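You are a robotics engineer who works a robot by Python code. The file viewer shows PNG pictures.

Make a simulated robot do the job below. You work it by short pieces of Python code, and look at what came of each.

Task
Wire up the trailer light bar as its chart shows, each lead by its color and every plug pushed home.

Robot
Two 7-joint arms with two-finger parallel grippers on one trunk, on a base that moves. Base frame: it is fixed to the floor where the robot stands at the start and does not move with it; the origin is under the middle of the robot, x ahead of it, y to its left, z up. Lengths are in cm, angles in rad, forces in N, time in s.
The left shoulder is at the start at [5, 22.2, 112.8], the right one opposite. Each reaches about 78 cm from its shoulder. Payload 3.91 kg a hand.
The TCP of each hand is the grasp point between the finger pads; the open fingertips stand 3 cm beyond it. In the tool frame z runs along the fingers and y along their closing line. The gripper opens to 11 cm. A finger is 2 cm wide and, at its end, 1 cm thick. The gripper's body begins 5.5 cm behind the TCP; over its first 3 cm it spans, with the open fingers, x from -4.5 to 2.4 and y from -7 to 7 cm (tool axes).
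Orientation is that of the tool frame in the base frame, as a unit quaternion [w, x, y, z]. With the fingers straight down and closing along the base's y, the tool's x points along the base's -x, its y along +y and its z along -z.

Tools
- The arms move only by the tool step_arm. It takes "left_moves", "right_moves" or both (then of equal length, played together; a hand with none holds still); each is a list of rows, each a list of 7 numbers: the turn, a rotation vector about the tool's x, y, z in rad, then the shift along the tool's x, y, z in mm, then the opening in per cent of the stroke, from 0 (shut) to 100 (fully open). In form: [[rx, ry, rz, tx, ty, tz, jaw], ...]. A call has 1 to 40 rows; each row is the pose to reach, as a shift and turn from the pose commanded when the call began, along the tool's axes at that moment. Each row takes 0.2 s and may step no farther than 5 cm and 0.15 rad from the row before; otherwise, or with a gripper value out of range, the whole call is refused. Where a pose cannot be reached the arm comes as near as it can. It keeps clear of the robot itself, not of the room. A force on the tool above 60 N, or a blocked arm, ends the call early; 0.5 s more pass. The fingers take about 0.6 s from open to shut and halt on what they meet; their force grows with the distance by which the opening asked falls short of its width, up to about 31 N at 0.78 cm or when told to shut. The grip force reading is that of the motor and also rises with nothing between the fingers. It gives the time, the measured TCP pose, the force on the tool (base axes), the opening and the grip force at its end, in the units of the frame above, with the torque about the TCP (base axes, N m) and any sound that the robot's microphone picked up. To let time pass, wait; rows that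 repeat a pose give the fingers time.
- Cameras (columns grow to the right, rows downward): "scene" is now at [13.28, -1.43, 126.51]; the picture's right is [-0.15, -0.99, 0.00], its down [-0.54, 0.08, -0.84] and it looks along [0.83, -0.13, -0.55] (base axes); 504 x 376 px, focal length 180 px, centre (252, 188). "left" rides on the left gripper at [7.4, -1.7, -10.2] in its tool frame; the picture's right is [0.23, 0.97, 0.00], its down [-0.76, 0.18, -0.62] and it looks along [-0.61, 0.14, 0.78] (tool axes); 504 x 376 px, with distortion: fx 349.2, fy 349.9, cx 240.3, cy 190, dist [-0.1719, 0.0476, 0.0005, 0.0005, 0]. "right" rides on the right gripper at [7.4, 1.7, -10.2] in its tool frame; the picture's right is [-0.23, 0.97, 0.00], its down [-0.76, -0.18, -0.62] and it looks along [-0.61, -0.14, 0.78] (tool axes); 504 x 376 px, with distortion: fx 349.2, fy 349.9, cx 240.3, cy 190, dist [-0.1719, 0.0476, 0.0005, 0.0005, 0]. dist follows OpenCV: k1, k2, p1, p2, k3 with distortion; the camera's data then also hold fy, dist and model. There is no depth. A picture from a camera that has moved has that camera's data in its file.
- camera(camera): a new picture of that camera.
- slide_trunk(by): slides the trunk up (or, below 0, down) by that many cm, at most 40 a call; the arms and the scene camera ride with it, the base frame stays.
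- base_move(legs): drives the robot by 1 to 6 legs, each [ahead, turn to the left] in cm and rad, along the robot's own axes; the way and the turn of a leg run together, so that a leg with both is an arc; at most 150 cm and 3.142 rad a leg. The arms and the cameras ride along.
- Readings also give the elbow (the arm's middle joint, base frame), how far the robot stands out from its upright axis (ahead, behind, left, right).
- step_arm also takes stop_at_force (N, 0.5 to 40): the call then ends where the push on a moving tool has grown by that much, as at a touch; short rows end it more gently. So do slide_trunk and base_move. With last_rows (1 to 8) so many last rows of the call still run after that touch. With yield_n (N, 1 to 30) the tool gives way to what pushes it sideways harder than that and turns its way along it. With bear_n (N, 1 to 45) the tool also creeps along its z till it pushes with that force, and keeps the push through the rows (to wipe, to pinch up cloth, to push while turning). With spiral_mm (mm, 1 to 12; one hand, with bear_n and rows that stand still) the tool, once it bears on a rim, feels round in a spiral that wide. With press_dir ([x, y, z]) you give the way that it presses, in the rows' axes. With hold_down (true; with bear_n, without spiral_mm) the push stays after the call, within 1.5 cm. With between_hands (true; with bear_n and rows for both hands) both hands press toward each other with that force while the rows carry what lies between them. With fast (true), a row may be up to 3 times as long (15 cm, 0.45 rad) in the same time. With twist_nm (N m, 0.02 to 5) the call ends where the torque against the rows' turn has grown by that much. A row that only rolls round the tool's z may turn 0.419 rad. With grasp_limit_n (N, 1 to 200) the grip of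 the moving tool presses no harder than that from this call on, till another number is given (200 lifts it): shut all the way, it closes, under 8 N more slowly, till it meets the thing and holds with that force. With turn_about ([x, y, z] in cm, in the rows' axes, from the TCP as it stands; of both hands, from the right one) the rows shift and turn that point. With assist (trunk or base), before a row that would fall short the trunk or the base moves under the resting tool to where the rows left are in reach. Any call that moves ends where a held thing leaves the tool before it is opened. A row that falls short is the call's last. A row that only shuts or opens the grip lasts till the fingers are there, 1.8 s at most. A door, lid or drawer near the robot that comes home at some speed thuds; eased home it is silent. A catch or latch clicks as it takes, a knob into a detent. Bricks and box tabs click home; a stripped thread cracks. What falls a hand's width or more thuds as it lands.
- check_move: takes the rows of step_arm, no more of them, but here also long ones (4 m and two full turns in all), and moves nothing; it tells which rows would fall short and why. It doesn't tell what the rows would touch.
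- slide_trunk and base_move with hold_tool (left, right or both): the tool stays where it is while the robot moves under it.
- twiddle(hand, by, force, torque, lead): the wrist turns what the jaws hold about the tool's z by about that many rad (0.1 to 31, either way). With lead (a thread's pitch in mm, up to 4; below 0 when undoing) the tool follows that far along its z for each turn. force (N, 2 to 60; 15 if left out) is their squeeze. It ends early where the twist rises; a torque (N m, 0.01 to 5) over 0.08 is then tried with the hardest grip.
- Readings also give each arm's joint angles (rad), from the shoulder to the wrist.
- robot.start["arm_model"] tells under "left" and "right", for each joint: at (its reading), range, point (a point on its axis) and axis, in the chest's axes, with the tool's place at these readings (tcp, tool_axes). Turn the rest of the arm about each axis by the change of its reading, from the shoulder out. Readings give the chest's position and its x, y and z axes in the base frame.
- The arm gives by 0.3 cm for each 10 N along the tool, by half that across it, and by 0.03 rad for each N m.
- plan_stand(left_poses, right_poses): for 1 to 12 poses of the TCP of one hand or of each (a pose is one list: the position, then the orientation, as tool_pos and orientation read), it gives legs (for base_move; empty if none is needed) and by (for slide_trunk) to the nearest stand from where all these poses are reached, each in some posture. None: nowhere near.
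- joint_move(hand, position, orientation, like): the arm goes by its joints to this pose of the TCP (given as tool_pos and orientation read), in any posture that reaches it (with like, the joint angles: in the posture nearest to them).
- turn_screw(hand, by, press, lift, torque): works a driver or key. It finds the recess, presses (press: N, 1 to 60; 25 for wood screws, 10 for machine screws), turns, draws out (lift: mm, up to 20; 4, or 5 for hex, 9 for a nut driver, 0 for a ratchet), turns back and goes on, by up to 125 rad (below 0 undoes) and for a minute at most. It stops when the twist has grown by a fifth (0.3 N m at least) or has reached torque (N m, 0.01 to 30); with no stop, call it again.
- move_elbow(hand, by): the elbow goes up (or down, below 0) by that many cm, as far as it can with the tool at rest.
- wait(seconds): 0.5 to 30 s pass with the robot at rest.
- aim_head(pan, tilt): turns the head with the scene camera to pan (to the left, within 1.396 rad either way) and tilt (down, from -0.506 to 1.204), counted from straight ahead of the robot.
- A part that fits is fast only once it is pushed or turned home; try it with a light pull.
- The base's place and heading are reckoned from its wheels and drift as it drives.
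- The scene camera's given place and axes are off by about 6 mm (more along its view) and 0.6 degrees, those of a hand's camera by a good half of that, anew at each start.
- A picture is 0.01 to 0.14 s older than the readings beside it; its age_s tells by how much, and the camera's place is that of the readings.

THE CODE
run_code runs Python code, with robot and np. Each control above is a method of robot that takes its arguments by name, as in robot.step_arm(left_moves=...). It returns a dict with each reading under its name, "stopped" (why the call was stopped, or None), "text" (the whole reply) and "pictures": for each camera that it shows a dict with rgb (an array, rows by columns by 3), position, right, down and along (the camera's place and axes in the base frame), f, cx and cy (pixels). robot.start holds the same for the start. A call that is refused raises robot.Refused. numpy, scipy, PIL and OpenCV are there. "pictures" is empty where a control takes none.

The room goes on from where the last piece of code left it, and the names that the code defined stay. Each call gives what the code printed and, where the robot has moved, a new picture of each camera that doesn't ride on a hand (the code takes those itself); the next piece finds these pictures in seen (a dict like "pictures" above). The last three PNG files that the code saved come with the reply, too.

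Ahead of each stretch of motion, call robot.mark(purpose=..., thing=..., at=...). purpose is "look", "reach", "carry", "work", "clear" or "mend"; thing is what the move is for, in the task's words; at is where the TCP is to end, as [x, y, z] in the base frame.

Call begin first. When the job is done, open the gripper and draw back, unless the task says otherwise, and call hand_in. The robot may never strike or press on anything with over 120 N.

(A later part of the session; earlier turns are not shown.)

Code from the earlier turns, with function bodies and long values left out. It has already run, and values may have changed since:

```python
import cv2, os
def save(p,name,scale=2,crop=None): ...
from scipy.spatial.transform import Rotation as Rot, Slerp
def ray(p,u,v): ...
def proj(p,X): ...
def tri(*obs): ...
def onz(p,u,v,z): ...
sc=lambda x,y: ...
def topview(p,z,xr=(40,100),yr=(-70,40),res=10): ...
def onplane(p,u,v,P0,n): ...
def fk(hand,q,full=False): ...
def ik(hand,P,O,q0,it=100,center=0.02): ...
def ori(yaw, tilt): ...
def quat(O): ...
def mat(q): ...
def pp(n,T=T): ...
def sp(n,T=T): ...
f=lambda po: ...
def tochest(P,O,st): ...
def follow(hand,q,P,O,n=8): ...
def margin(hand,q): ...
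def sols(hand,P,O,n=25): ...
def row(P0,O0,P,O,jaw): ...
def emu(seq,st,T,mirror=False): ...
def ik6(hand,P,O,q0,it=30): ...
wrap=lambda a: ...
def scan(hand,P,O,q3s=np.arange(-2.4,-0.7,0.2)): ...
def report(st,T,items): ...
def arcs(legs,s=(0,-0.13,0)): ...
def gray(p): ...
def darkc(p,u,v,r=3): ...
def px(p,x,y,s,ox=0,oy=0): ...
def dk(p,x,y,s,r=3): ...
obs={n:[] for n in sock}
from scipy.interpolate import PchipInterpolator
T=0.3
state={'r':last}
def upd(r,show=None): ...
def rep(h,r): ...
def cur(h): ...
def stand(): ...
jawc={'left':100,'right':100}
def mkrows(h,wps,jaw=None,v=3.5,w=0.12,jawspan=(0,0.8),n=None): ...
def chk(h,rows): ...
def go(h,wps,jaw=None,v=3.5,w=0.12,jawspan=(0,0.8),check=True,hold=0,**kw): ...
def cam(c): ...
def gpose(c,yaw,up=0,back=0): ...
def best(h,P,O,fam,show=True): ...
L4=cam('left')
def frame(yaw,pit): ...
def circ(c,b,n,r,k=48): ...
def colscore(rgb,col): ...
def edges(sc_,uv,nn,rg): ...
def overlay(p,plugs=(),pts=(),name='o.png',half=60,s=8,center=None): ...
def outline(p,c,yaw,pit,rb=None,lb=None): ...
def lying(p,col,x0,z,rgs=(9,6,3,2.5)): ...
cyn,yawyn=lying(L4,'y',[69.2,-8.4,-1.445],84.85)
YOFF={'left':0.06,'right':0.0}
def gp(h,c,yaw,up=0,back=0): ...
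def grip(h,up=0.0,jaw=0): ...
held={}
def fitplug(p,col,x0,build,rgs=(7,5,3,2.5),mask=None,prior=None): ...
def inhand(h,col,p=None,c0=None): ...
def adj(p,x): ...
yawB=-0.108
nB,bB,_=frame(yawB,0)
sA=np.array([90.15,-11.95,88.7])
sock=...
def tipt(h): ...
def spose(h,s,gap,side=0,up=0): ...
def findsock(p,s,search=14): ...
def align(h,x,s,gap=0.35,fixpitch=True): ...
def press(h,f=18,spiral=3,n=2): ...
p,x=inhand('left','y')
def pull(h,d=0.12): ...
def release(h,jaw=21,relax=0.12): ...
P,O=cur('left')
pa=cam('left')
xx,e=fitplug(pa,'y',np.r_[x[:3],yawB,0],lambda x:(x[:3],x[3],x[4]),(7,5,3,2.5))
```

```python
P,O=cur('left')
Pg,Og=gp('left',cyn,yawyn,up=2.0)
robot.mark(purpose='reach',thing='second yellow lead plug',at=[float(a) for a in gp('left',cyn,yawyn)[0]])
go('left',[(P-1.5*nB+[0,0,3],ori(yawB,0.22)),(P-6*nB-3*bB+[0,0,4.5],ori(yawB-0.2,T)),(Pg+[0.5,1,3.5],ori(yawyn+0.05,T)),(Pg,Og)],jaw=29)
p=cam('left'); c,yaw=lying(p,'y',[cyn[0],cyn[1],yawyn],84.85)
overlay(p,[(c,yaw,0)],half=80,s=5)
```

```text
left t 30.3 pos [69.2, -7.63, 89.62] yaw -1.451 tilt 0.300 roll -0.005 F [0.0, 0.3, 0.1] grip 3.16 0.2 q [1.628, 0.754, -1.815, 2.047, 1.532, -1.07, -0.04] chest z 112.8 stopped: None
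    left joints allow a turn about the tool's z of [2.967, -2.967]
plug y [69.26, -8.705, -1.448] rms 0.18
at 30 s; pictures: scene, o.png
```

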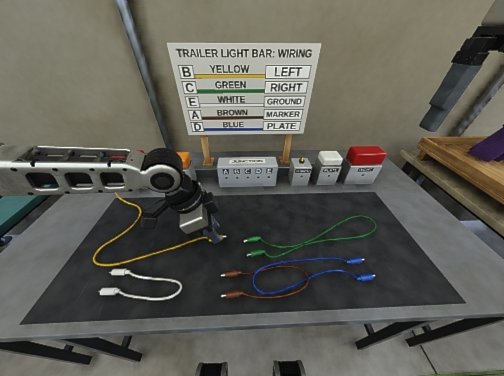

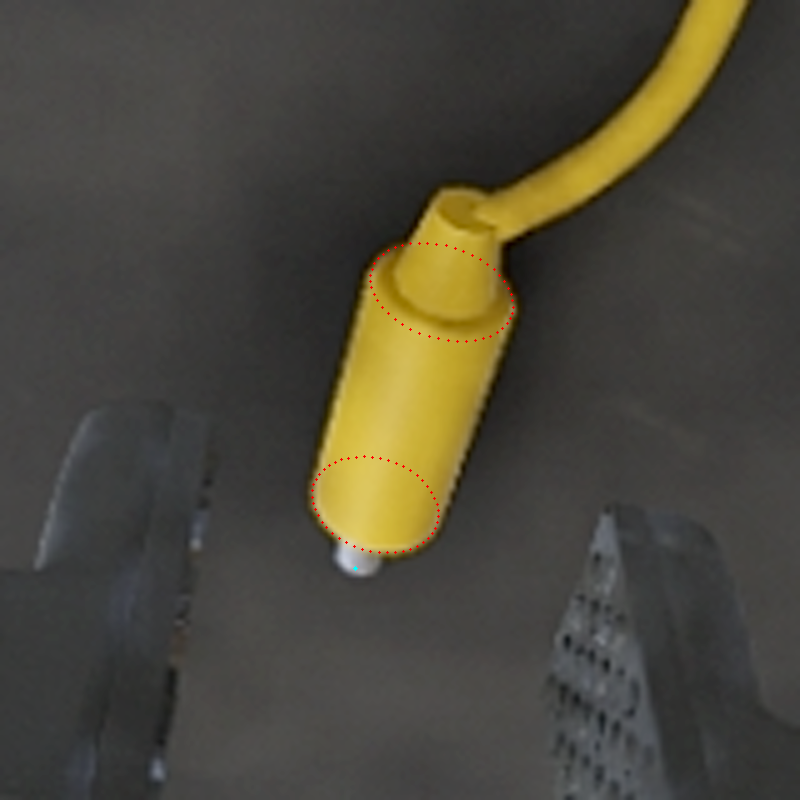

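```python
# keep an estimate of the commanded pose, since rows count from it
cmd={h:cur(h) for h in ('left','right')}
cmd['left']=(cmd['left'][0]+[0,0,0.05],cmd['left'][1])
def run(h,rows,blend=0.35,**kw):
    P0,O0=cmd[h]; r=robot.step_arm(**{h+'_moves':rows},**kw); jawc[h]=rows[-1][6]; upd(r,h)
    Pm,Om=cur(h)
    if r['stopped'] or 'bear_n' in kw: cmd[h]=(Pm,Om)
    else:
        Pc=P0+O0@np.array(rows[-1][3:6])/10; Oc=O0@Rot.from_rotvec(rows[-1][:3]).as_matrix(); ev=Rot.from_matrix(Om@Oc.T).as_rotvec()
        print('    off by',Pm-Pc,np.round(ev,3).tolist())
        cmd[h]=(Pc+blend*(Pm-Pc),Rot.from_rotvec(blend*ev).as_matrix()@Oc)
    return r
def mkrows(h,wps,jaw=None,v=3.5,w=0.12,jawspan=(0,0.8),n=None):
    P0,O0=cmd[h]; Ps=[P0]+[np.array(p,float) for p,o in wps]; Os=[O0]
    for p,o in wps: Os.append(Os[-1] if o is None else o)
    X=np.array([np.r_[Rot.from_matrix(O0.T@o).as_rotvec(),p] for p,o in zip(Ps,Os)])
    d=[max(np.linalg.norm(X[i+1,3:]-X[i,3:])/v,np.linalg.norm(X[i+1,:3]-X[i,:3])/w,1e-3) for i in range(len(X)-1)]
    s=np.r_[0,np.cumsum(d)]; f=PchipInterpolator(s,X)
    N=n or max(2,int(np.ceil(s[-1]+min(2.5,s[-1]))))
    j0=jawc[h]; j1=j0 if jaw is None else jaw
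    while True:
        k=np.arange(N)+0.5; sp_=np.minimum(1,np.minimum(k,N-k)/2.5); u=np.cumsum(sp_)/sp_.sum()
        Y=f(u*s[-1]); Dd=np.diff(np.vstack([X[0],Y]),axis=0)
        if np.linalg.norm(Dd[:,:3],axis=1).max()<0.148 and np.linalg.norm(Dd[:,3:],axis=1).max()<4.9: break
        N+=1
    js=j0+(j1-j0)*np.clip((u-jawspan[0])/(jawspan[1]-jawspan[0]),0,1)
    return [[float(a) for a in np.r_[y[:3],10*O0.T@(y[3:]-P0),j]] for y,j in zip(Y,js)]
def go(h,wps,jaw=None,v=3.5,w=0.12,jawspan=(0,0.8),check=True,hold=0,**kw):
    rows=mkrows(h,wps,jaw,v,w,jawspan); rows+= [rows[-1]]*hold
    if check:
        c=chk(h,rows)
        if any('fall short' in k for k in c): raise RuntimeError(c['text'])
    return run(h,rows,blend=0.6 if len(rows)>8 else 0.35,**kw)
def grip(h): return run(h,[[0,0,0,0,0,0,0]],blend=0)
def gp(h,c,yaw,up=0,back=0):
    a,b,n=frame(yaw,0); return gpose(c-0.2*a-YOFF[h]*b,yaw,up,back)
YOFF['left']=0.05
go('left',[gp('left',c,yaw,up=0.03)],v=1.0)
grip('left')
p,x=inhand('left','y',c0=c)
P,O=cur('left')
Pe,Oe=spose('left',sock['B']-[0,0,0.1],1.3,-0.65)
robot.mark(purpose='carry',thing='yellow lead plug to junction socket B',at=[float(a) for a in spose('left',sock['B'],0)[0]])
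assert 1.0<state['r']['left_grip_width']<1.35
go('left',[(P+[0.5,0,4],O),(Pe-4*nB+1*bB+[0,0,1],ori(yawB-0.25,T)),(Pe,Oe)])
p,x=inhand('left','y')
X,o=findsock(p,sock['B']); print(tri(o,obs['B'][1]))
overlay(p,[(x[:3],x[3],x[4])],[X],half=80,s=6); save(p,'l.png',2)
```

```text
left t 31.8 pos [69.13, -7.55, 87.41] yaw -1.450 tilt 0.302 roll 0.002 F [0.1, -0.3, -0.5] grip 3.16 0.0 q [1.588, 0.744, -1.857, 2.037, 1.459, -1.018, -0.023] chest z 113.09 stopped: None
    left joints allow a turn about the tool's z of [2.967, -2.967]
    off by [ 0.04  0.17 -0.05] [-0.001, -0.002, -0.002]
left t 32.3 pos [69.13, -7.55, 87.42] yaw -1.450 tilt 0.302 roll 0.005 F [-0.1, 0.1, 1.4] grip 1.14 31.1 q [1.588, 0.744, -1.857, 2.039, 1.459, -1.018, -0.023] chest z 113.09 stopped: None
    left_mean force [0.09, 0.53, 0.58]
    right_mean force [0.02, 0.36, 0.12]
    left joints allow a turn about the tool's z of [2.967, -2.967]
    off by [ 0.03  0.11 -0.02] [-0.001, -0.004, -0.001]
in hand [-0.47  0.02  2.83] dyaw -0.013 pitch 0.024 rms 0.11 centre [69.31 -8.82 84.86] tip [ 69.57 -11.21  84.92]
left t 33.6 pos [71.15, -8.08, 91.82] yaw -1.354 tilt 0.304 roll 0.010 F [0.4, 0.8, -0.1] grip 0.01 24.1 q [1.66, 0.73, -1.785, 2.0, 1.546, -1.1, 0.035] chest z 113.09 stopped: stopped in row 5 (left hand): the held thing left the tool; the commanded pose is now the measured one
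    left joints allow a turn about the tool's z of [2.967, -2.967]
    stopped in row 5 (left hand) the held thing left the tool; the commanded pose is now the measured one
in hand [-0.47 -0.01  2.9 ] dyaw 0.002 pitch -0.185 rms 0.27 centre [71.45 -9.37 89.19] tip [ 71.96 -11.67  88.75]
socket px 418.3 266.9 radius 0.332 on plane [ 89.76 -15.55  88.78] at height [ 89.94 -15.68  88.7 ] expected [ 89.76 -15.53  88.7 ]
(array([ 89.68, -15.52,  88.8 ]), [0.027913193447323154, 0.027913193447341902])
at 34 s; pictures: scene, o.png, l.png
```

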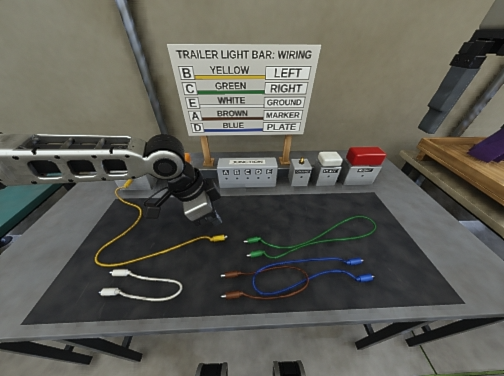

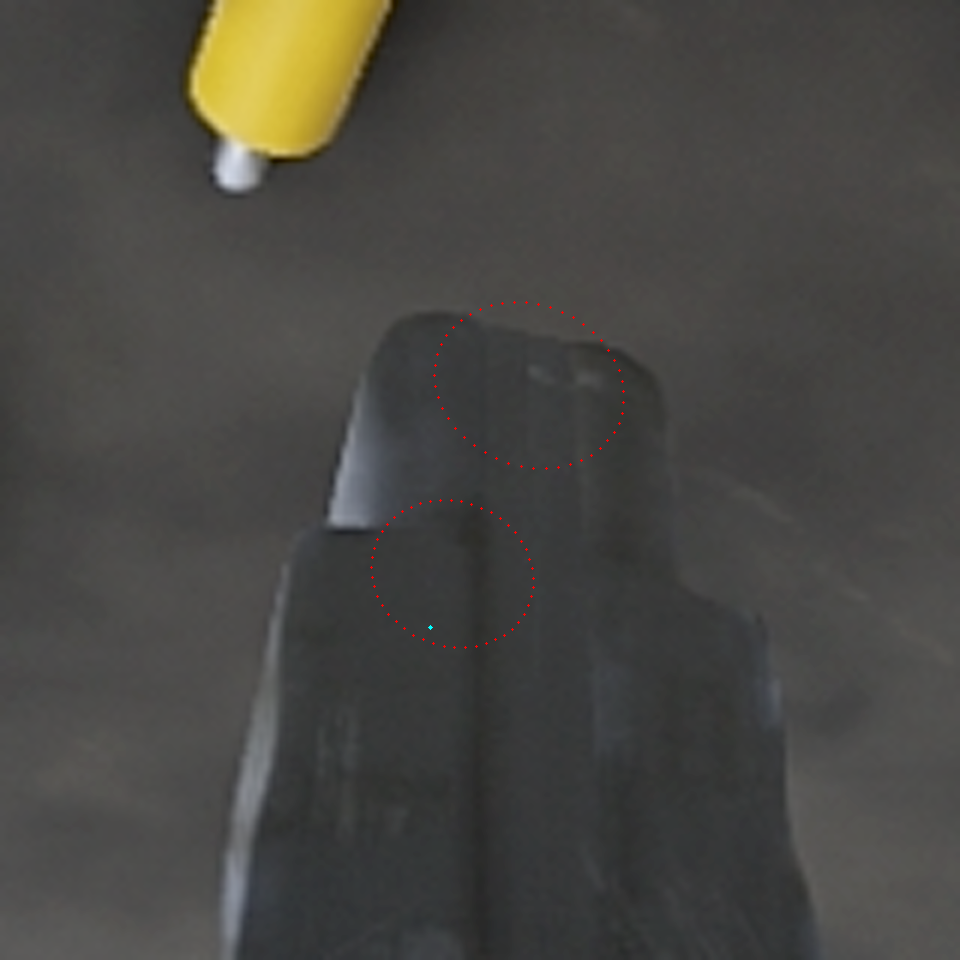

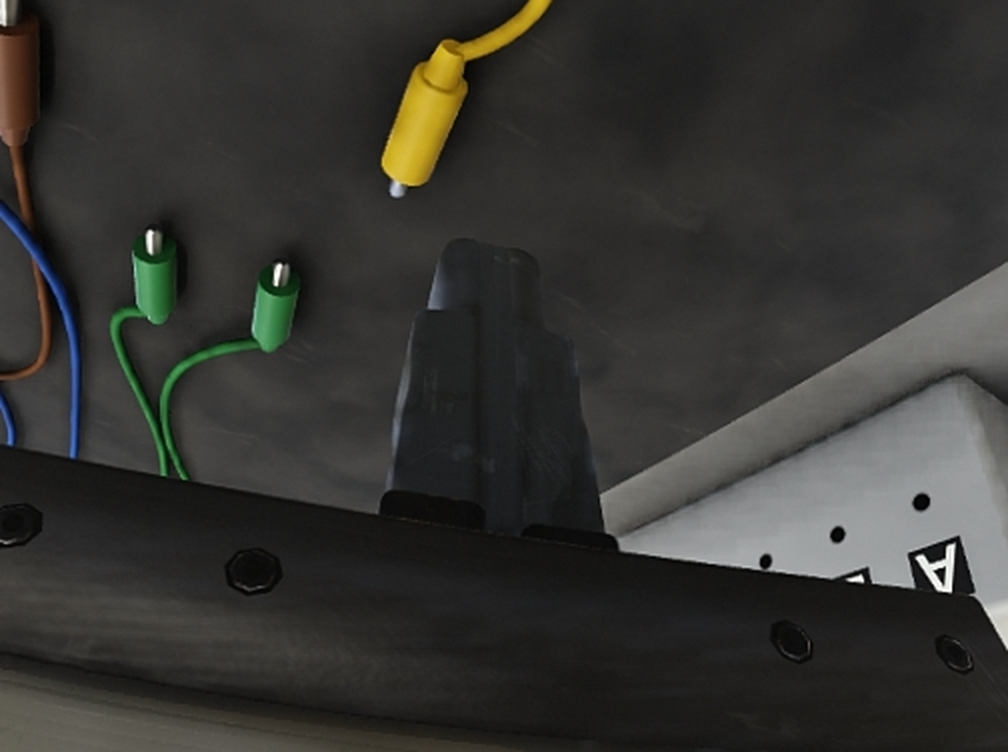

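```python
T=0.11; D=2.48
c,yaw=lying(p,'y',[c[0],c[1],yaw],84.85,(14,10,6,3,2.5))
overlay(p,[(c,yaw,0)],half=60,s=4,name='a.png')
robot.mark(purpose='mend',thing='second yellow lead plug, slipped from the fingers',at=[float(a) for a in gp('left',c,yaw)[0]])
assert np.linalg.norm(c[:2]-[69.3,-8.8])<1.0
go('left',[gp('left',c,yaw,up=1.8),gp('left',c,yaw,up=0.02)],jaw=29,v=1.2,jawspan=(0,0.3))
p=cam('left'); c,yaw=lying(p,'y',[c[0],c[1],yaw],84.85)
P,O=cur('left'); print(O.T@(c-P))
overlay(p,[(c,yaw,0)],half=80,s=5)
```

```text
plug y [69.367, -8.925, -1.513] rms 0.09
left t 35.5 pos [69.12, -8.39, 87.26] yaw -1.513 tilt 0.109 roll 0.001 F [-0.8, -0.4, 1.0] grip 3.16 0.1 q [1.614, 0.586, -1.859, 1.939, 1.511, -1.203, -0.033] chest z 113.09 stopped: None
    left joints allow a turn about the tool's z of [2.967, -2.967]
    off by [-0.17  0.07 -0.08] [0.001, -0.001, 0.0]
plug y [69.458, -9.128, -1.511] rms 0.30
[-0.49  0.29  2.48]
at 36 s; pictures: scene, a.png, o.png
```

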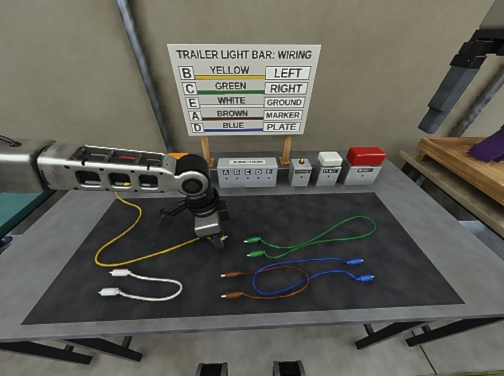

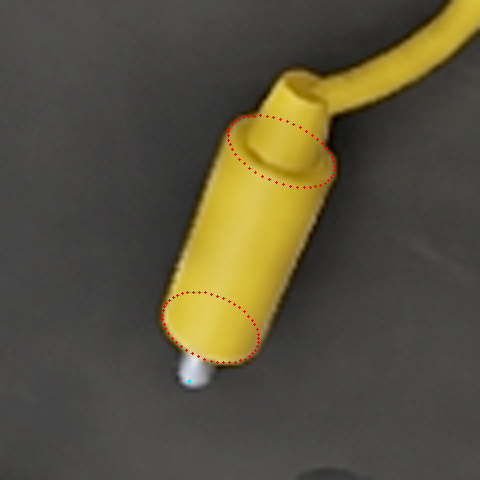

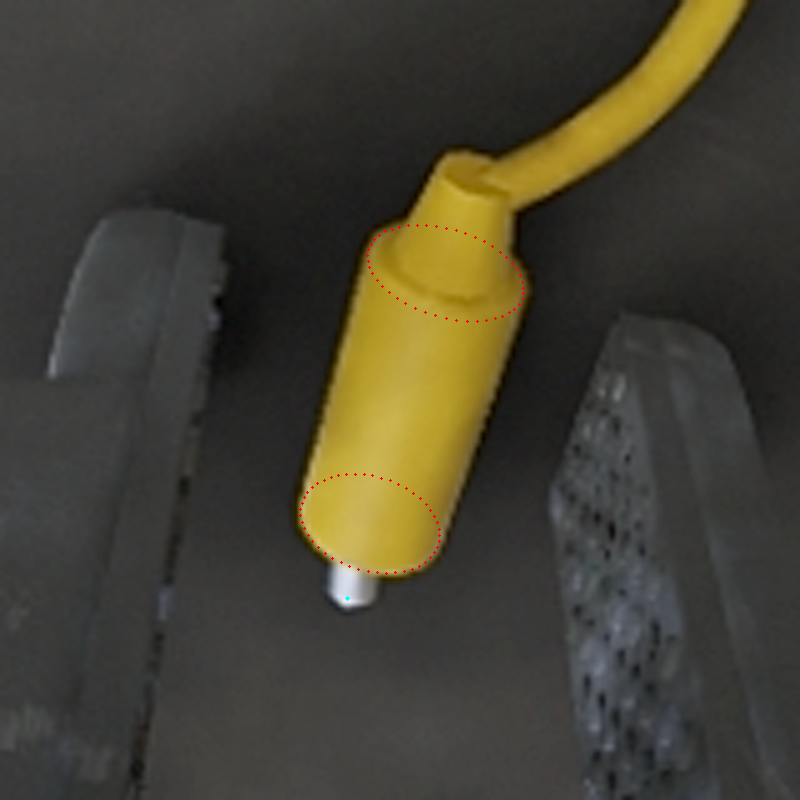

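```python
def carry(h,col,name,via,thing,gap=1.2,dz=0):
    sg=-1 if h=='left' else 1
    assert 1.0<state['r'][h+'_grip_width']<1.35
    Pe,Oe=spose(h,sock[name]+[0,0,dz],gap,0.65*sg)
    robot.mark(purpose='carry',thing=thing,at=[float(a) for a in spose(h,sock[name],0)[0]])
    r=go(h,via(Pe)+[(Pe,Oe)])
    assert not r['stopped']
    p,x=inhand(h,col); X,o=findsock(p,sock[name])
    overlay(p,[(x[:3],x[3],x[4])],[X],half=80,s=5)
    return p,x,X,o
grip('left')
p,x=inhand('left','y',c0=c)
P,O=cur('left')
p,x,X,o=carry('left','y','B',lambda Pe:[(P+[0.5,0,4],O),(Pe-4*nB+1*bB+[0,0,1],ori(yawB-0.25,T))],'yellow lead plug to junction socket B')
print(tri(o,obs['B'][1])); save(p,'l.png',2)
```

```text
left t 36.0 pos [69.12, -8.39, 87.25] yaw -1.513 tilt 0.109 roll 0.001 F [-0.6, -0.9, 0.2] grip 1.19 30.9 q [1.614, 0.586, -1.859, 1.939, 1.511, -1.203, -0.033] chest z 113.09 stopped: None
    left_mean force [-0.3, 0.13, -0.21]
    right_mean force [-0.32, -0.01, 0.06]
    left joints allow a turn about the tool's z of [2.967, -2.967]
    off by [-0.11  0.04 -0.06] [0.001, -0.001, 0.0]
in hand [-0.54  0.18  2.45] dyaw -0.024 pitch 0.040 rms 0.21 centre [69.35 -9.18 84.87] tip [ 69.43 -11.58  84.97]
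left t 39.9 pos [85.33, -15.95, 91.11] yaw -0.108 tilt 0.070 roll 0.002 F [0.3, -0.7, -0.2] grip 1.19 31.2 q [1.616, 0.099, -1.789, 0.981, 1.672, -1.377, 0.888] chest z 113.08 stopped: None
    left joints allow a turn about the tool's z of [3.84, -2.094]
    off by [-0.06 -0.06  0.  ] [0.002, -0.001, -0.0]
in hand [-0.38  0.14  2.57] dyaw -0.012 pitch -0.051 rms 0.15 centre [ 85.9  -15.87  88.58] tip [ 88.28 -16.16  88.45]
socket px 241.2 214.6 radius 0.325 on plane [ 89.78 -15.35  88.61] at height [ 89.69 -15.36  88.7 ] expected [ 89.76 -15.53  88.7 ]
(array([ 89.35, -15.47,  89.09]), [0.08004783210094528, 0.08004783210095025])
at 40 s; pictures: scene, o.png, l.png
```

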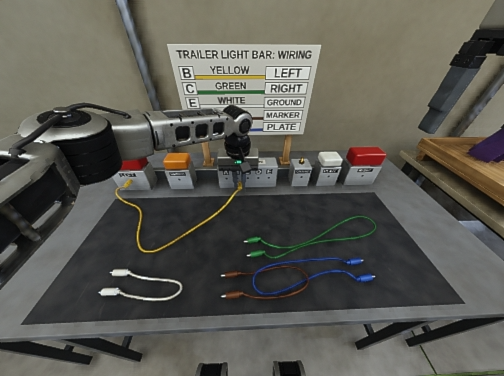

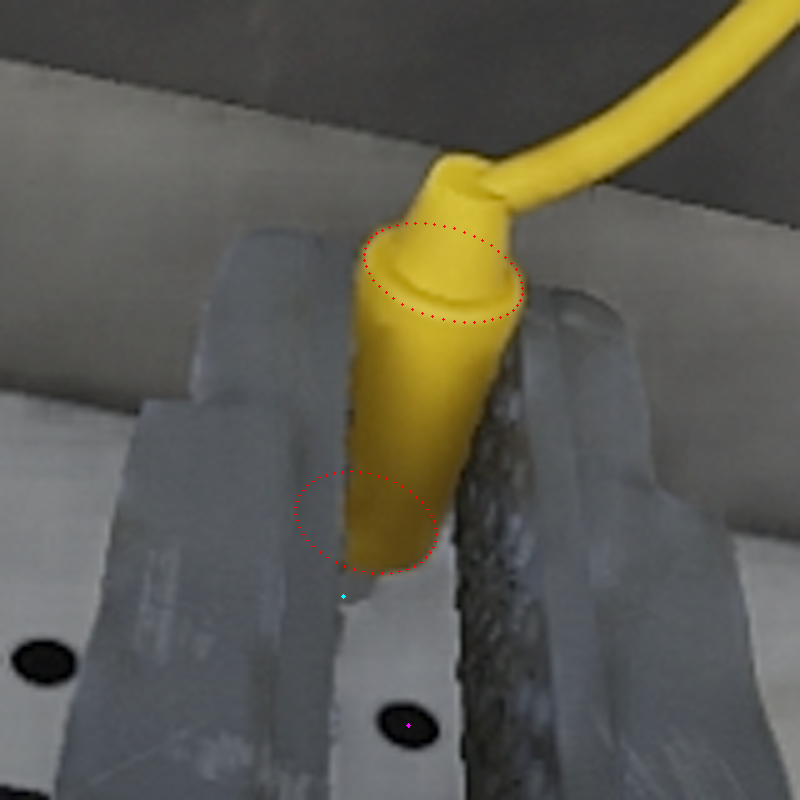

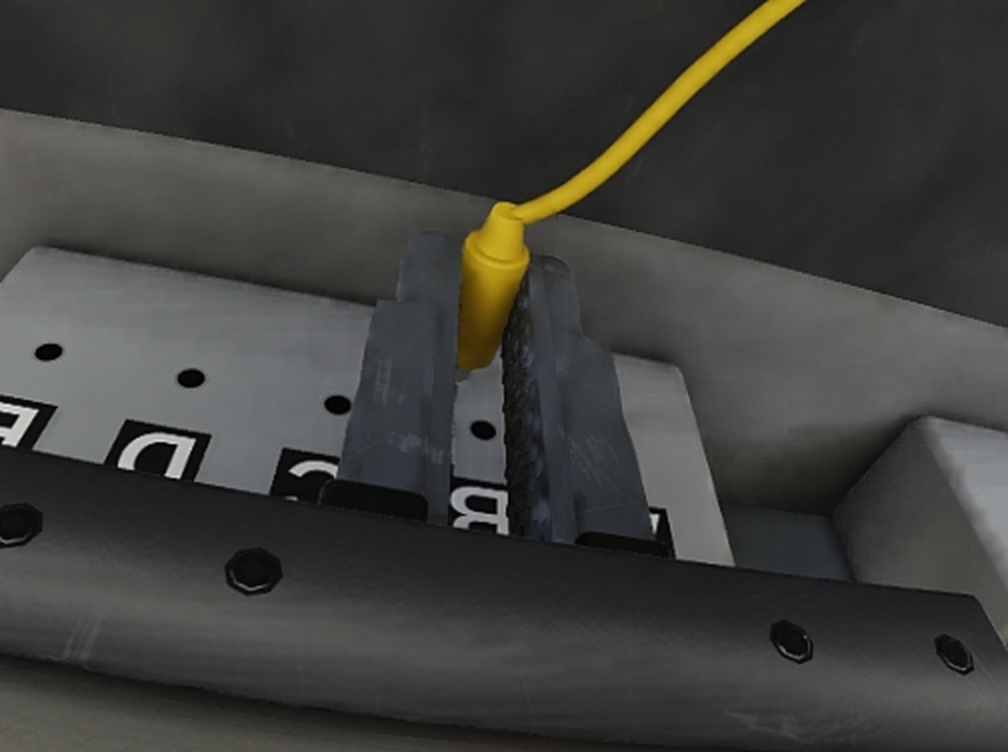

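```python
def inhand(h,col,p=None,c0=None):
    p=p or cam(h); P,O=cur(h); yaw=wrap(np.arctan2(O[1,1],O[0,1])-np.pi/2); tl=np.arcsin(-O[2,0])
    ct,pt=held[h] if c0 is None else (O.T@(c0-P),0.0)
    ct=ct.copy()
    if c0 is not None: ct[1]=YOFF[h]
    x0=np.r_[P+O@ct,yaw,tl-T]; sg=-1 if h=='left' else 1; w=state['r'][h+'_grip_width']
    box=np.array([P+O@np.array([a,YOFF[h]+sg*b,z]) for a in (1,-1) for b in (w/2,w/2+1) for z in (3,-3)])
    hull=cv2.convexHull(proj(p,box).T.astype(np.float32))
    mask=lambda uv:np.array([cv2.pointPolygonTest(hull,(float(u),float(v)),True)<-0.5 for u,v in uv])*1.0
    x,e=fitplug(p,col,x0,lambda x:(x[:3],x[3],x[4]),(6,4,3,2.5),mask,lambda x:[0.3*wrap(x[3]-yaw)/0.01,0.3*((O.T@(x[:3]-P))[1]-YOFF[h])/0.1,0.3*((O.T@(x[:3]-P))[2]-D)/0.07,0.3*(x[4]-(tl-T))/0.01])
    held[h]=(O.T@(x[:3]-P),0.0)
    print('in hand',held[h][0],'dyaw %.3f pitch %.3f rms %.2f'%(wrap(x[3]-yaw),x[4],e),'centre',x[:3],'tip',x[:3]+2.4*frame(x[3],x[4])[0])
    return p,x
YOFF['left']=0.1
p,x=inhand('left','y',p=p)
Xs=[findsock(p,sock[n])[0] for n in 'BCDE']; print([float((Xs[i]-Xs[i+1])@bB) for i in range(3)])
k=10.8/((Xs[0]-Xs[3])@bB); Xk=p['position']+k*(Xs[0]-p['position']); print('by spacing',Xk)
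def align(h,x,s,gap=0.3):
    P,O=cur(h); tip=x[:3]+2.4*frame(x[3],x[4])[0]; tt=O.T@(tip-P); On=ori(yawB,T)
    state['home']=(s+1.0*nB-On@tt,On)
    return go(h,[(s-gap*nB-On@tt,On)],v=1.0,check=False)
def push(h,over=0.8,f=14):
    Ph,Oh=state['home']; P,O=cur(h); P0,O0=cmd[h]
    e=Ph-P; d=e@nB; lat=(e-d*nB)*0.8
    rows=[row(P0,O0,P0+lat+s*nB,O0,0) for s in np.arange(0.2,d+over+0.01,0.22)]
    r=run(h,rows,blend=0,stop_at_force=f); e=cur(h)[0]-Ph
    print('from home: in %.2f side %.2f up %.2f'%(e@nB,e@bB,e[2]),'force',np.array(r[h+'_wrist_force'])@nB,'heard',r.get('heard')); return r
s=onz(*o,88.66); print(s)
align('left',x,s)
robot.mark(purpose='work',thing='yellow lead plug into junction socket B',at=[float(a) for a in state['home'][0]])
r=push('left')
p,x=inhand('left','y'); overlay(p,[(x[:3],x[3],x[4])],[s],half=80,s=5)
```

```text
in hand [-0.39  0.14  2.58] dyaw -0.015 pitch -0.042 rms 0.15 centre [ 85.92 -15.87  88.56] tip [ 88.3  -16.16  88.46]
socket px 241.2 214.6 radius 0.325 on plane [ 89.78 -15.35  88.61] at height [ 89.69 -15.36  88.7 ] expected [ 89.76 -15.53  88.7 ]
socket px 168.4 202.0 radius 0.326 on plane [ 89.39 -18.97  88.6 ] at height [ 89.29 -18.95  88.7 ] expected [ 89.37 -19.11  88.7 ]
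socket px 95.1 188.7 radius 0.329 on plane [ 89.   -22.57  88.58] at height [ 88.88 -22.51  88.7 ] expected [ 88.99 -22.69  88.7 ]
socket px 23.8 175.7 radius 0.322 on plane [ 88.61 -26.18  88.57] at height [ 88.49 -26.07  88.7 ] expected [ 88.6  -26.27  88.7 ]
[3.6414329092350197, 3.622428212417171, 3.6240500440494747]
by spacing [ 89.68 -15.36  88.71]
[ 89.73 -15.36  88.66]
left t 40.9 pos [86.3, -15.18, 91.13] yaw -0.112 tilt 0.102 roll 0.002 F [0.2, -0.1, 0.0] grip 1.19 31.3 q [1.62, 0.122, -1.791, 0.991, 1.648, -1.353, 0.878] chest z 113.08 stopped: None
    left joints allow a turn about the tool's z of [3.84, -2.094]
    off by [-0.06 -0.08 -0.06] [0.003, 0.008, -0.004]
left t 43.1 pos [87.81, -15.15, 91.04] yaw -0.110 tilt 0.096 roll 0.005 F [-9.7, 3.5, -1.1] grip 1.18 30.6 q [1.597, 0.065, -1.777, 0.845, 1.656, -1.372, 0.791] chest z 113.01 stopped: None
    left joints allow a turn about the tool's z of [3.665, -2.269]
    heard snap
    off by [-0.49  0.12 -0.18] [0.006, 0.011, -0.0]
from home: in 0.14 side 0.10 up -0.15 force -10.020750161489554 heard snap
in hand [-0.43  0.03  2.49] dyaw -0.020 pitch -0.017 rms 0.12 centre [ 88.48 -15.18  88.6 ] tip [ 90.86 -15.49  88.56]
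at 43 s; pictures: scene, o.png
```

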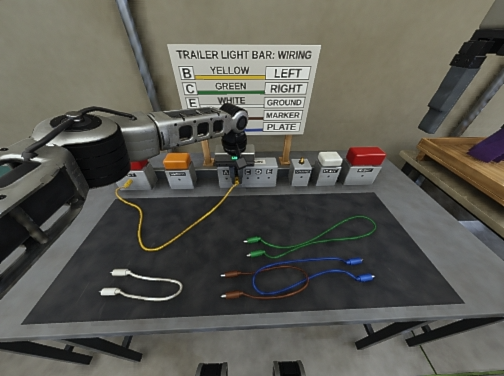

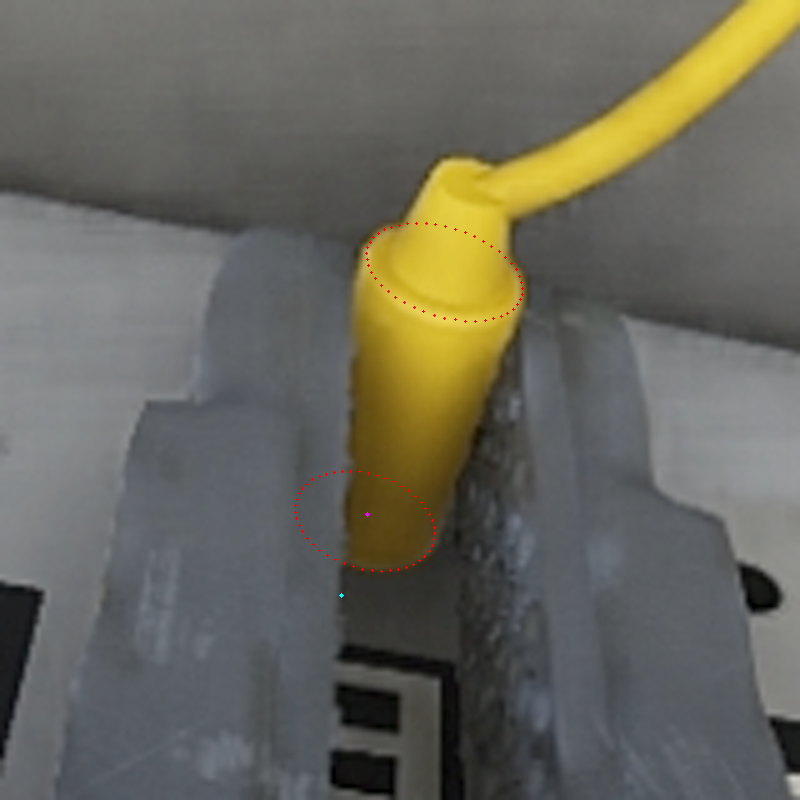

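```python
def pull(h,want=3.0):
    P,O=cur(h); P0,O0=cmd[h]; s=state['r']; F=np.array(s[h+'_wrist_force']); fn=F@nB
    sh=-(want-fn)/23*nB+(F-fn*nB)/45
    rows=[row(P0,O0,P0+sh*k,O0,0) for k in (0.7,1,1,1)]
    r=run(h,rows,blend=0); dd=(cur(h)[0]-P)@nB; f=np.array(r[h+'_mean force'])@nB
    print('moved %.2f'%dd,'pull force %.1f'%f); return f,dd
def release(h,jaw=22,relax=0.12):
    P0,O0=cmd[h]; return run(h,[row(P0,O0,P0+relax*nB,O0,jaw)]*2,blend=0.5)
def seated(h,col,x,name='a.png'):
    pa=cam(h); xx,e=fitplug(pa,col,np.r_[x[:3],yawB,0],lambda x:(x[:3],x[3],x[4]),(7,5,3,2.5)); fr=xx[:3]+1.4*frame(xx[3],xx[4])[0]
    print('seated',np.round(xx,3).tolist(),'rms %.2f'%e,'front',fr,'gap %.2f'%(-(fr-sA)@nB)); overlay(pa,[],[],center=xx[:3],name=name,half=70,s=5)
f,dd=pull('left')
if f>1.2 and dd>-0.15:
    P,O=cur('left'); park=np.array([70,19,100.])
    robot.mark(purpose='clear',thing='yellow lead plug in junction socket B',at=[float(a) for a in park])
    release('left'); seated('left','y',x)
    go('left',[(P-1.0*nB+[0,0,3],ori(yawB,T)),(P-6*nB+4*bB+[0,0,6],ori(yawB,T)),(park,ori(-0.3,T))],jaw=29,v=4.2)
```

```text
left t 44.0 pos [87.79, -15.14, 91.01] yaw -0.112 tilt 0.112 roll 0.000 F [2.2, -0.9, -4.2] grip 1.18 31.0 q [1.614, 0.08, -1.806, 0.885, 1.672, -1.342, 0.812] chest z 113.14 stopped: None
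    left_mean force [2.2, -1.26, -4.31]
    right_mean force [-0.33, -0.49, 0.28]
    left joints allow a turn about the tool's z of [3.665, -2.094]
    off by [ 0.05  0.01 -0.18] [-0.001, -0.005, -0.003]
moved -0.02 pull force 2.3
left t 44.6 pos [87.97, -15.19, 91.16] yaw -0.112 tilt 0.112 roll 0.000 F [0.2, -0.4, -0.3] grip 2.46 0.1 q [1.616, 0.079, -1.805, 0.88, 1.672, -1.347, 0.808] chest z 113.28 stopped: None
    left joints allow a turn about the tool's z of [3.665, -2.269]
    off by [ 0.11 -0.02 -0.03] [-0.001, -0.005, -0.003]
seated [88.386, -15.265, 88.56, -0.117, -0.048] rms 0.12 front [ 89.78 -15.43  88.49] gap -0.00
left t 47.7 pos [69.88, 19.07, 99.88] yaw -0.292 tilt 0.106 roll -0.005 F [0.6, -0.4, 0.4] grip 3.07 0.1 q [1.965, 1.443, -1.789, 2.079, 1.658, -1.6, 0.461] chest z 112.92 stopped: None
    left joints allow a turn about the tool's z of [3.316, -2.443]
    off by [-0.12  0.07 -0.12] [-0.003, 0.005, 0.008]
at 48 s; pictures: scene, a.png
```

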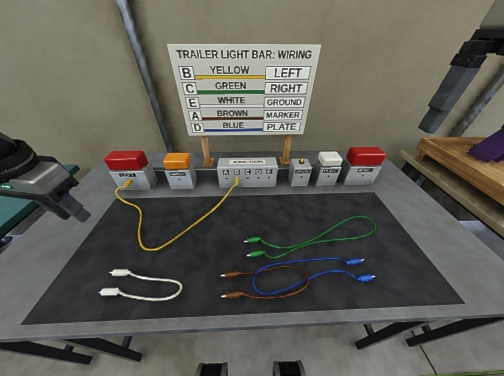

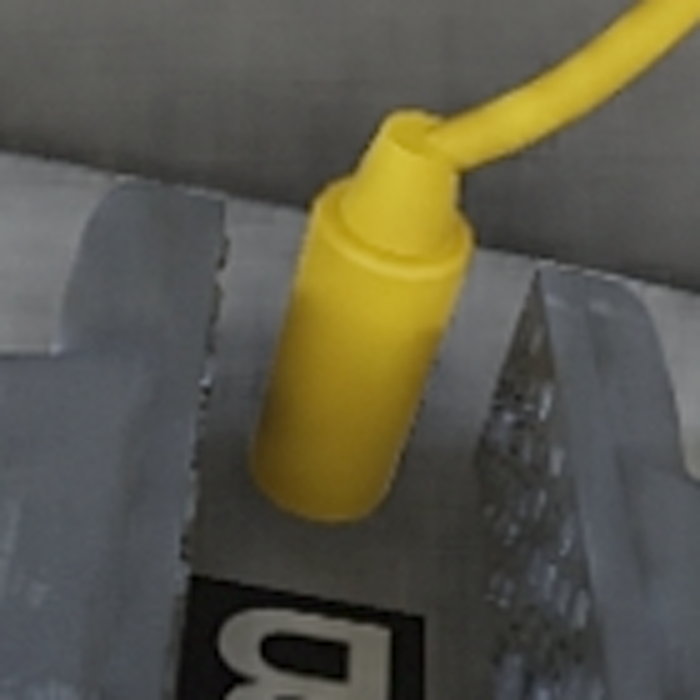

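```python
cgf,ygf=lying(L4,'g',[67.6,-17.6,1.7],84.85)
cgn,ygn=lying(L4,'g',[63.6,-18.1,1.7],84.85)
overlay(L4,[(cgf,ygf,0),(cgn,ygn,0)],name='a.png',half=80,s=4)
P,O=gpose(cgn,ygn,up=10,back=1.5)
q=best('right',P,O,-1,show=False); print(q)
robot.mark(purpose='reach',thing='green lead plug',at=[float(a) for a in gp('right',cgn,ygn)[0]])
r=upd(robot.joint_move(hand='right',position=[float(a) for a in P],orientation=quat(O),like=[float(a) for a in q]),'right')
cmd['right']=(P,O)
R3=cam('right'); save(R3,'r.png',2.5)
```

```text
plug g [67.376, -17.596, 1.651] rms 0.54
plug g [63.416, -17.95, 1.663] rms 0.41
[ 1.89  0.46 -1.8   2.01  1.84 -1.27 -0.3 ]
Traceback (most recent call last):
  File "code30", line 8, in <module>
    r=upd(robot.joint_move(hand='right',position=[float(a) for a in P],orientation=quat(O),like=[float(a) for a in q]),'right')
          ~~~~~~~~~~~~~~~~^^^^^^^^^^^^^^^^^^^^^^^^^^^^^^^^^^^^^^^^^^^^^^^^^^^^^^^^^^^^^^^^^^^^^^^^^^^^^^^^^^^^^^^^^^^^
Refused: it found no way there; nothing moved
at 48 s; pictures: scene, a.png
```

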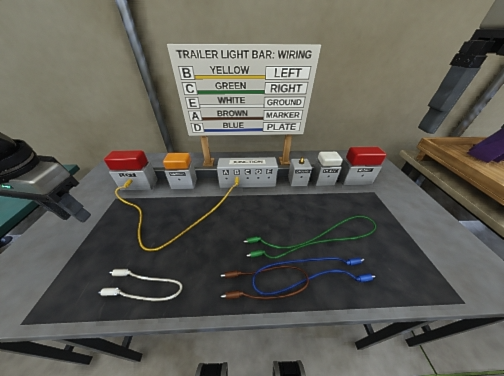

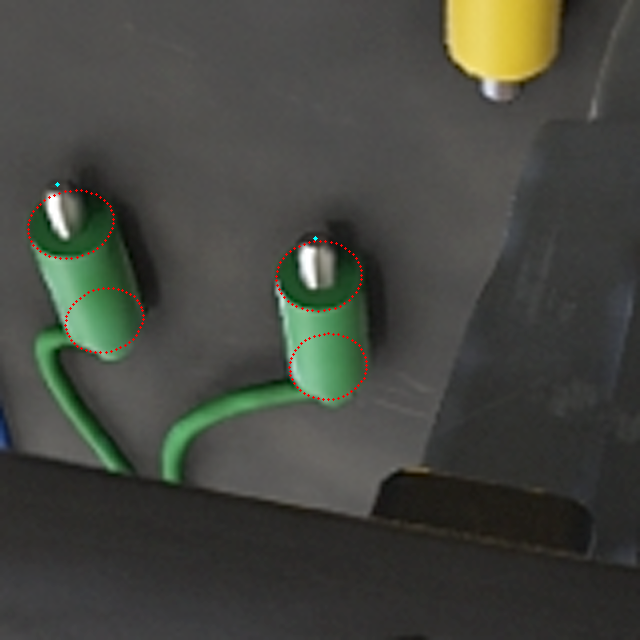

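```python
def pathdev(h,q0,q1):
    ps=np.array([fk(h,q0+(q1-q0)*s)[0] for s in np.linspace(0,1,25)]); a,b=ps[0],ps[-1]; d=b-a
    t=np.clip((ps-a)@d/max(d@d,1e-6),0,1); return np.linalg.norm(ps-a-t[:,None]*d,axis=1).max(), min(a[2],b[2])-ps[:,2].min()
q0=np.array(state['r']['right_joint angles'])
for (Pp,Oo,nm) in [(P,O,'over plug'),(P+[0,-8,6],O,'higher'),(np.array([64,-35,108.]),ori(1.0,T),'mid'),(np.array([64,-42,108.]),ori(0.6,T),'mid2'),(np.array([64,-35,108.]),ori(1.6,0.6),'mid tilt')]:
    o=scan('right',*tochest(Pp,Oo,stand()))
    for fam in (-1,1):
        print(nm,fam,[(round(x[0][2],1),)+tuple(int(round(v)) for v in pathdev('right',q0,x[0])) for x in o[fam] if x[1][0]>0.05].__repr__().replace('np.float64',''))
```

```text
over plug -1 [((-2.4), 26, 0), ((-2.2), 24, 0), ((-2.0), 23, 0), ((-1.8), 22, 0), ((-1.6), 22, 0), ((-1.4), 22, 0), ((-1.2), 23, 0)]
over plug 1 [((-2.4), 10, 0), ((-2.2), 11, 0), ((-2.0), 12, 0), ((-1.8), 14, 0), ((-1.6), 15, 0), ((-1.4), 16, 0), ((-1.2), 18, 1)]
higher -1 [((-2.4), 23, 0), ((-2.2), 22, 0), ((-2.0), 21, 0), ((-1.8), 20, 0), ((-1.6), 20, 0), ((-1.4), 20, 0), ((-1.2), 20, 0), ((-1.0), 21, 0)]
higher 1 [((-2.4), 9, 0), ((-2.2), 10, 0), ((-2.0), 11, 0), ((-1.8), 12, 0), ((-1.6), 12, 0), ((-1.4), 13, 0), ((-1.2), 14, 0), ((-1.0), 15, 1)]
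mid -1 [((-2.4), 21, 0), ((-2.2), 20, 0), ((-2.0), 20, 0), ((-1.8), 20, 0), ((-1.6), 21, 0), ((-1.4), 21, 0), ((-1.2), 22, 0), ((-1.0), 22, 0)]
mid 1 [((-2.4), 10, 0)]
mid2 -1 [((-2.4), 19, 0), ((-2.2), 20, 0), ((-2.0), 21, 0), ((-1.8), 22, 0), ((-1.6), 22, 0), ((-1.4), 23, 0), ((-1.2), 23, 0), ((-1.0), 24, 0)]
mid2 1 [((-1.6), 13, 1), ((-1.4), 13, 1), ((-1.2), 13, 1), ((-1.0), 13, 1)]
mid tilt -1 [((-2.4), 19, 0), ((-2.2), 20, 0), ((-2.0), 20, 0), ((-1.8), 21, 0), ((-1.6), 21, 0), ((-1.4), 22, 0), ((-1.2), 22, 0), ((-1.0), 22, 0), ((-0.8), 23, 0)]
mid tilt 1 [((-2.4), 10, 0), ((-2.2), 10, 0), ((-2.0), 10, 0), ((-1.8), 11, 0), ((-1.6), 11, 0), ((-1.4), 11, 0), ((-1.2), 11, 0), ((-1.0), 11, 0), ((-0.8), 11, 0)]
at 48 s; pictures: none, as the robot has not moved
```

```python
out=[]
for xx_ in (60,66,72):
  for yy in (-20,-30,-40):
    for zz in (102,110,118):
      for yw in (1.3,1.66):
        for tl in (0.11,0.5):
          Pp=np.array([xx_,yy,zz],float);Oo=ori(yw,tl)
          for x_ in scan('right',*tochest(Pp,Oo,stand()),np.array([-2.2,-1.9,-1.6]))[-1]:
            if x_[1][0]>0.1: out.append((pathdev('right',q0,x_[0])[0],xx_,yy,zz,yw,tl,x_[0]))
out.sort(key=lambda v:v[0])
for v in out[:12]: print(v)
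print()
for v in [v for v in out if v[3]<=110 and v[5]<0.2][:10]: print(v)
```

```text
(np.float64(14.27665610658688), 60, -30, 102, 1.3, 0.5, array([ 1.81,  1.17, -1.6 ,  2.33,  1.91, -1.16, -0.28]))
(np.float64(14.589522837901635), 60, -30, 102, 1.3, 0.5, array([ 2.08,  1.15, -1.9 ,  2.33,  1.97, -1.06, -0.32]))
(np.float64(15.440547354529652), 60, -30, 102, 1.3, 0.5, array([ 2.35,  1.09, -2.2 ,  2.33,  2.06, -0.94, -0.39]))
(np.float64(16.005340194595483), 60, -30, 102, 1.66, 0.5, array([ 1.79,  1.1 , -1.6 ,  2.2 ,  2.07, -1.26, -0.72]))
(np.float64(16.076358784236675), 60, -40, 102, 1.3, 0.11, array([ 2.39,  1.14, -2.2 ,  2.21,  1.96, -1.4 , -0.47]))
(np.float64(16.2800530960705), 60, -30, 102, 1.66, 0.5, array([ 2.05,  1.08, -1.9 ,  2.2 ,  2.15, -1.15, -0.79]))
(np.float64(16.416968002718743), 60, -40, 102, 1.3, 0.5, array([ 2.36,  1.42, -2.2 ,  2.2 ,  2.07, -1.24, -0.71]))
(np.float64(16.580802321568772), 60, -40, 102, 1.66, 0.11, array([ 2.38,  1.12, -2.2 ,  2.18,  1.99, -1.42, -0.85]))
(np.float64(16.727494434777427), 60, -40, 102, 1.3, 0.5, array([ 2.09,  1.44, -1.9 ,  2.2 ,  2.04, -1.28, -0.69]))
(np.float64(16.859436861309543), 60, -40, 102, 1.3, 0.11, array([ 2.13,  1.19, -1.9 ,  2.21,  1.9 , -1.51, -0.43]))
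(np.float64(16.91270183112763), 60, -40, 102, 1.3, 0.5, array([ 1.8 ,  1.44, -1.6 ,  2.2 ,  2.02, -1.32, -0.67]))
(np.float64(17.00563316765952), 60, -30, 102, 1.66, 0.5, array([ 2.31,  1.01, -2.2 ,  2.2 ,  2.27, -1.03, -0.89]))

(np.float64(16.076358784236675), 60, -40, 102, 1.3, 0.11, array([ 2.39,  1.14, -2.2 ,  2.21,  1.96, -1.4 , -0.47]))
(np.float64(16.580802321568772), 60, -40, 102, 1.66, 0.11, array([ 2.38,  1.12, -2.2 ,  2.18,  1.99, -1.42, -0.85]))
(np.float64(16.859436861309543), 60, -40, 102, 1.3, 0.11, array([ 2.13,  1.19, -1.9 ,  2.21,  1.9 , -1.51, -0.43]))
(np.float64(17.26354323211099), 60, -40, 102, 1.66, 0.11, array([ 2.12,  1.17, -1.9 ,  2.18,  1.93, -1.53, -0.8 ]))
(np.float64(17.525202573101822), 60, -40, 102, 1.3, 0.11, array([ 1.87,  1.21, -1.6 ,  2.21,  1.85, -1.61, -0.4 ]))
(np.float64(17.66643047597815), 60, -30, 102, 1.3, 0.11, array([ 1.88,  0.89, -1.6 ,  2.24,  1.86, -1.5 , -0.06]))
(np.float64(17.948524754714246), 60, -40, 102, 1.66, 0.11, array([ 1.86,  1.19, -1.6 ,  2.18,  1.88, -1.63, -0.77]))
(np.float64(17.949279062302878), 60, -30, 102, 1.66, 0.11, array([ 1.87,  0.88, -1.6 ,  2.21,  1.89, -1.52, -0.44]))
(np.float64(18.524351761972454), 60, -30, 102, 1.3, 0.11, array([ 2.15,  0.85, -1.9 ,  2.24,  1.95, -1.33, -0.12]))
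(np.float64(18.73529046163072), 60, -30, 102, 1.66, 0.11, array([ 2.14,  0.84, -1.9 ,  2.21,  1.99, -1.35, -0.51]))
at 48 s; pictures: none, as the robot has not moved
```

```python
P=np.array([61.5,-29,101.]);O=ori(1.5,0.22)
q=scan('right',*tochest(P,O,stand()),np.array([-2.2,-1.9,-1.65]))[-1][-1][0]; print(q,pathdev('right',q0,q))
st=stand(); ps=np.array([Rot.from_euler('z',st[2]).apply(fk('right',q0+(q-q0)*s)[0])+[st[0],st[1],st[3]] for s in np.linspace(0,1,9)]); print(ps.min(0),ps.max(0))
assert ps[:,0].max()<85 and ps[:,1].min()>-66
r=upd(robot.joint_move(hand='right',position=[float(a) for a in P],orientation=quat(O),like=[float(a) for a in q]),'right')
cmd['right']=(P,O)
R3=cam('right'); save(R3,'r.png',2.5)
```

```text
[ 1.86  0.9  -1.65  2.19  1.88 -1.38 -0.34] (np.float64(17.947119455895965), np.float64(0.0))
[ 60.69 -48.55 100.97] [ 78.08 -29.   130.54]
right t 52.4 pos [61.44, -28.99, 101.13] yaw 1.496 tilt 0.226 roll -0.004 F [0.2, 0.4, -0.5] grip 10.99 0.1 q [1.827, 0.904, -1.614, 2.196, 1.861, -1.395, -0.33] chest z 112.93 stopped: None
at 52 s; pictures: scene, r.png
```

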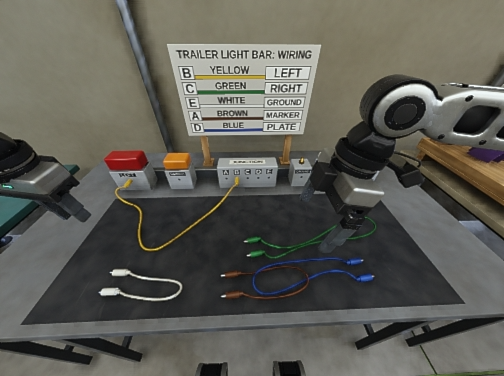

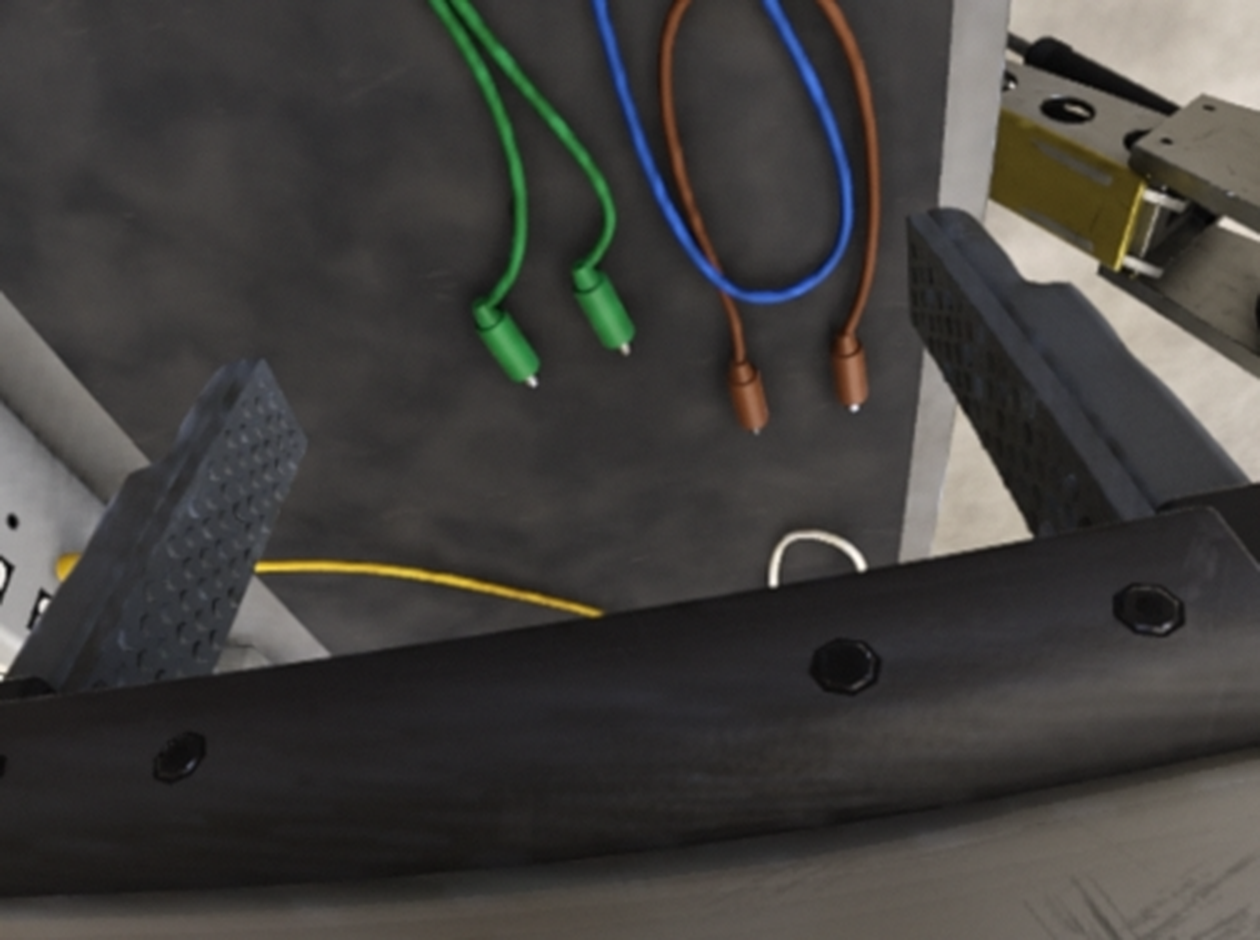

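```python
c3,y3=lying(R3,'g',[cgn[0],cgn[1],ygn],84.85)
lying(R3,'g',[cgf[0],cgf[1],ygf],84.85)
cbn,ybn=lying(R3,'br',list(onz(*px(R3,850,375,2.5),84.85)[:2])+[1.6],84.85,(5,3,2.5))
cbf,ybf=lying(R3,'br',list(onz(*px(R3,749,400,2.5),84.85)[:2])+[1.6],84.85,(5,3,2.5))
go('right',[gp('right',cgn,y3,up=6,back=1.5),gp('right',cgn,y3,up=2.0)],jaw=29)
p=R4=cam('right'); c,yaw=lying(p,'g',[cgn[0],cgn[1],y3],84.85,(12,8,5,3,2.5))
print(tri((p,*proj(p,c)),(R3,*proj(R3,c3))))
xx,e=fitplug(p,'g',np.r_[c,yaw],lambda x:(x[:3],x[3],0),(3,2.5)); print(xx,e)
P,O=cur('right'); w=state['r']['right_grip_width']
overlay(p,[(c,yaw,0)],[P+O@np.array([a,b*w/2,3]) for a in (1,-1) for b in (1,-1)],half=80,s=6)
```

```text
plug g [63.766, -18.552, 1.672] rms 0.58
plug g [67.625, -18.146, 1.646] rms 0.52
plug br [55.478, -12.386, 1.647] rms 0.72
plug br [59.585, -12.337, 1.597] rms 0.79
right t 54.3 pos [63.4, -18.25, 89.42] yaw 1.673 tilt 0.111 roll 0.000 F [0.5, 0.6, 0.0] grip 3.14 0.1 q [1.62, 0.417, -1.789, 1.984, 1.559, -1.265, -0.234] chest z 112.87 stopped: None
    right joints allow a turn about the tool's z of [3.142, -2.618]
    off by [-0.06  0.17  0.1 ] [0.001, 0.0, 0.001]
plug g [63.865, -18.174, 1.672] rms 0.60
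(array([ 64.08, -17.04,  83.05]), [0.05149423760081005, 0.05149423760081914])
[ 63.9  -17.82  84.37   1.67] 0.16028180022546093
at 54 s; pictures: scene, o.png
```

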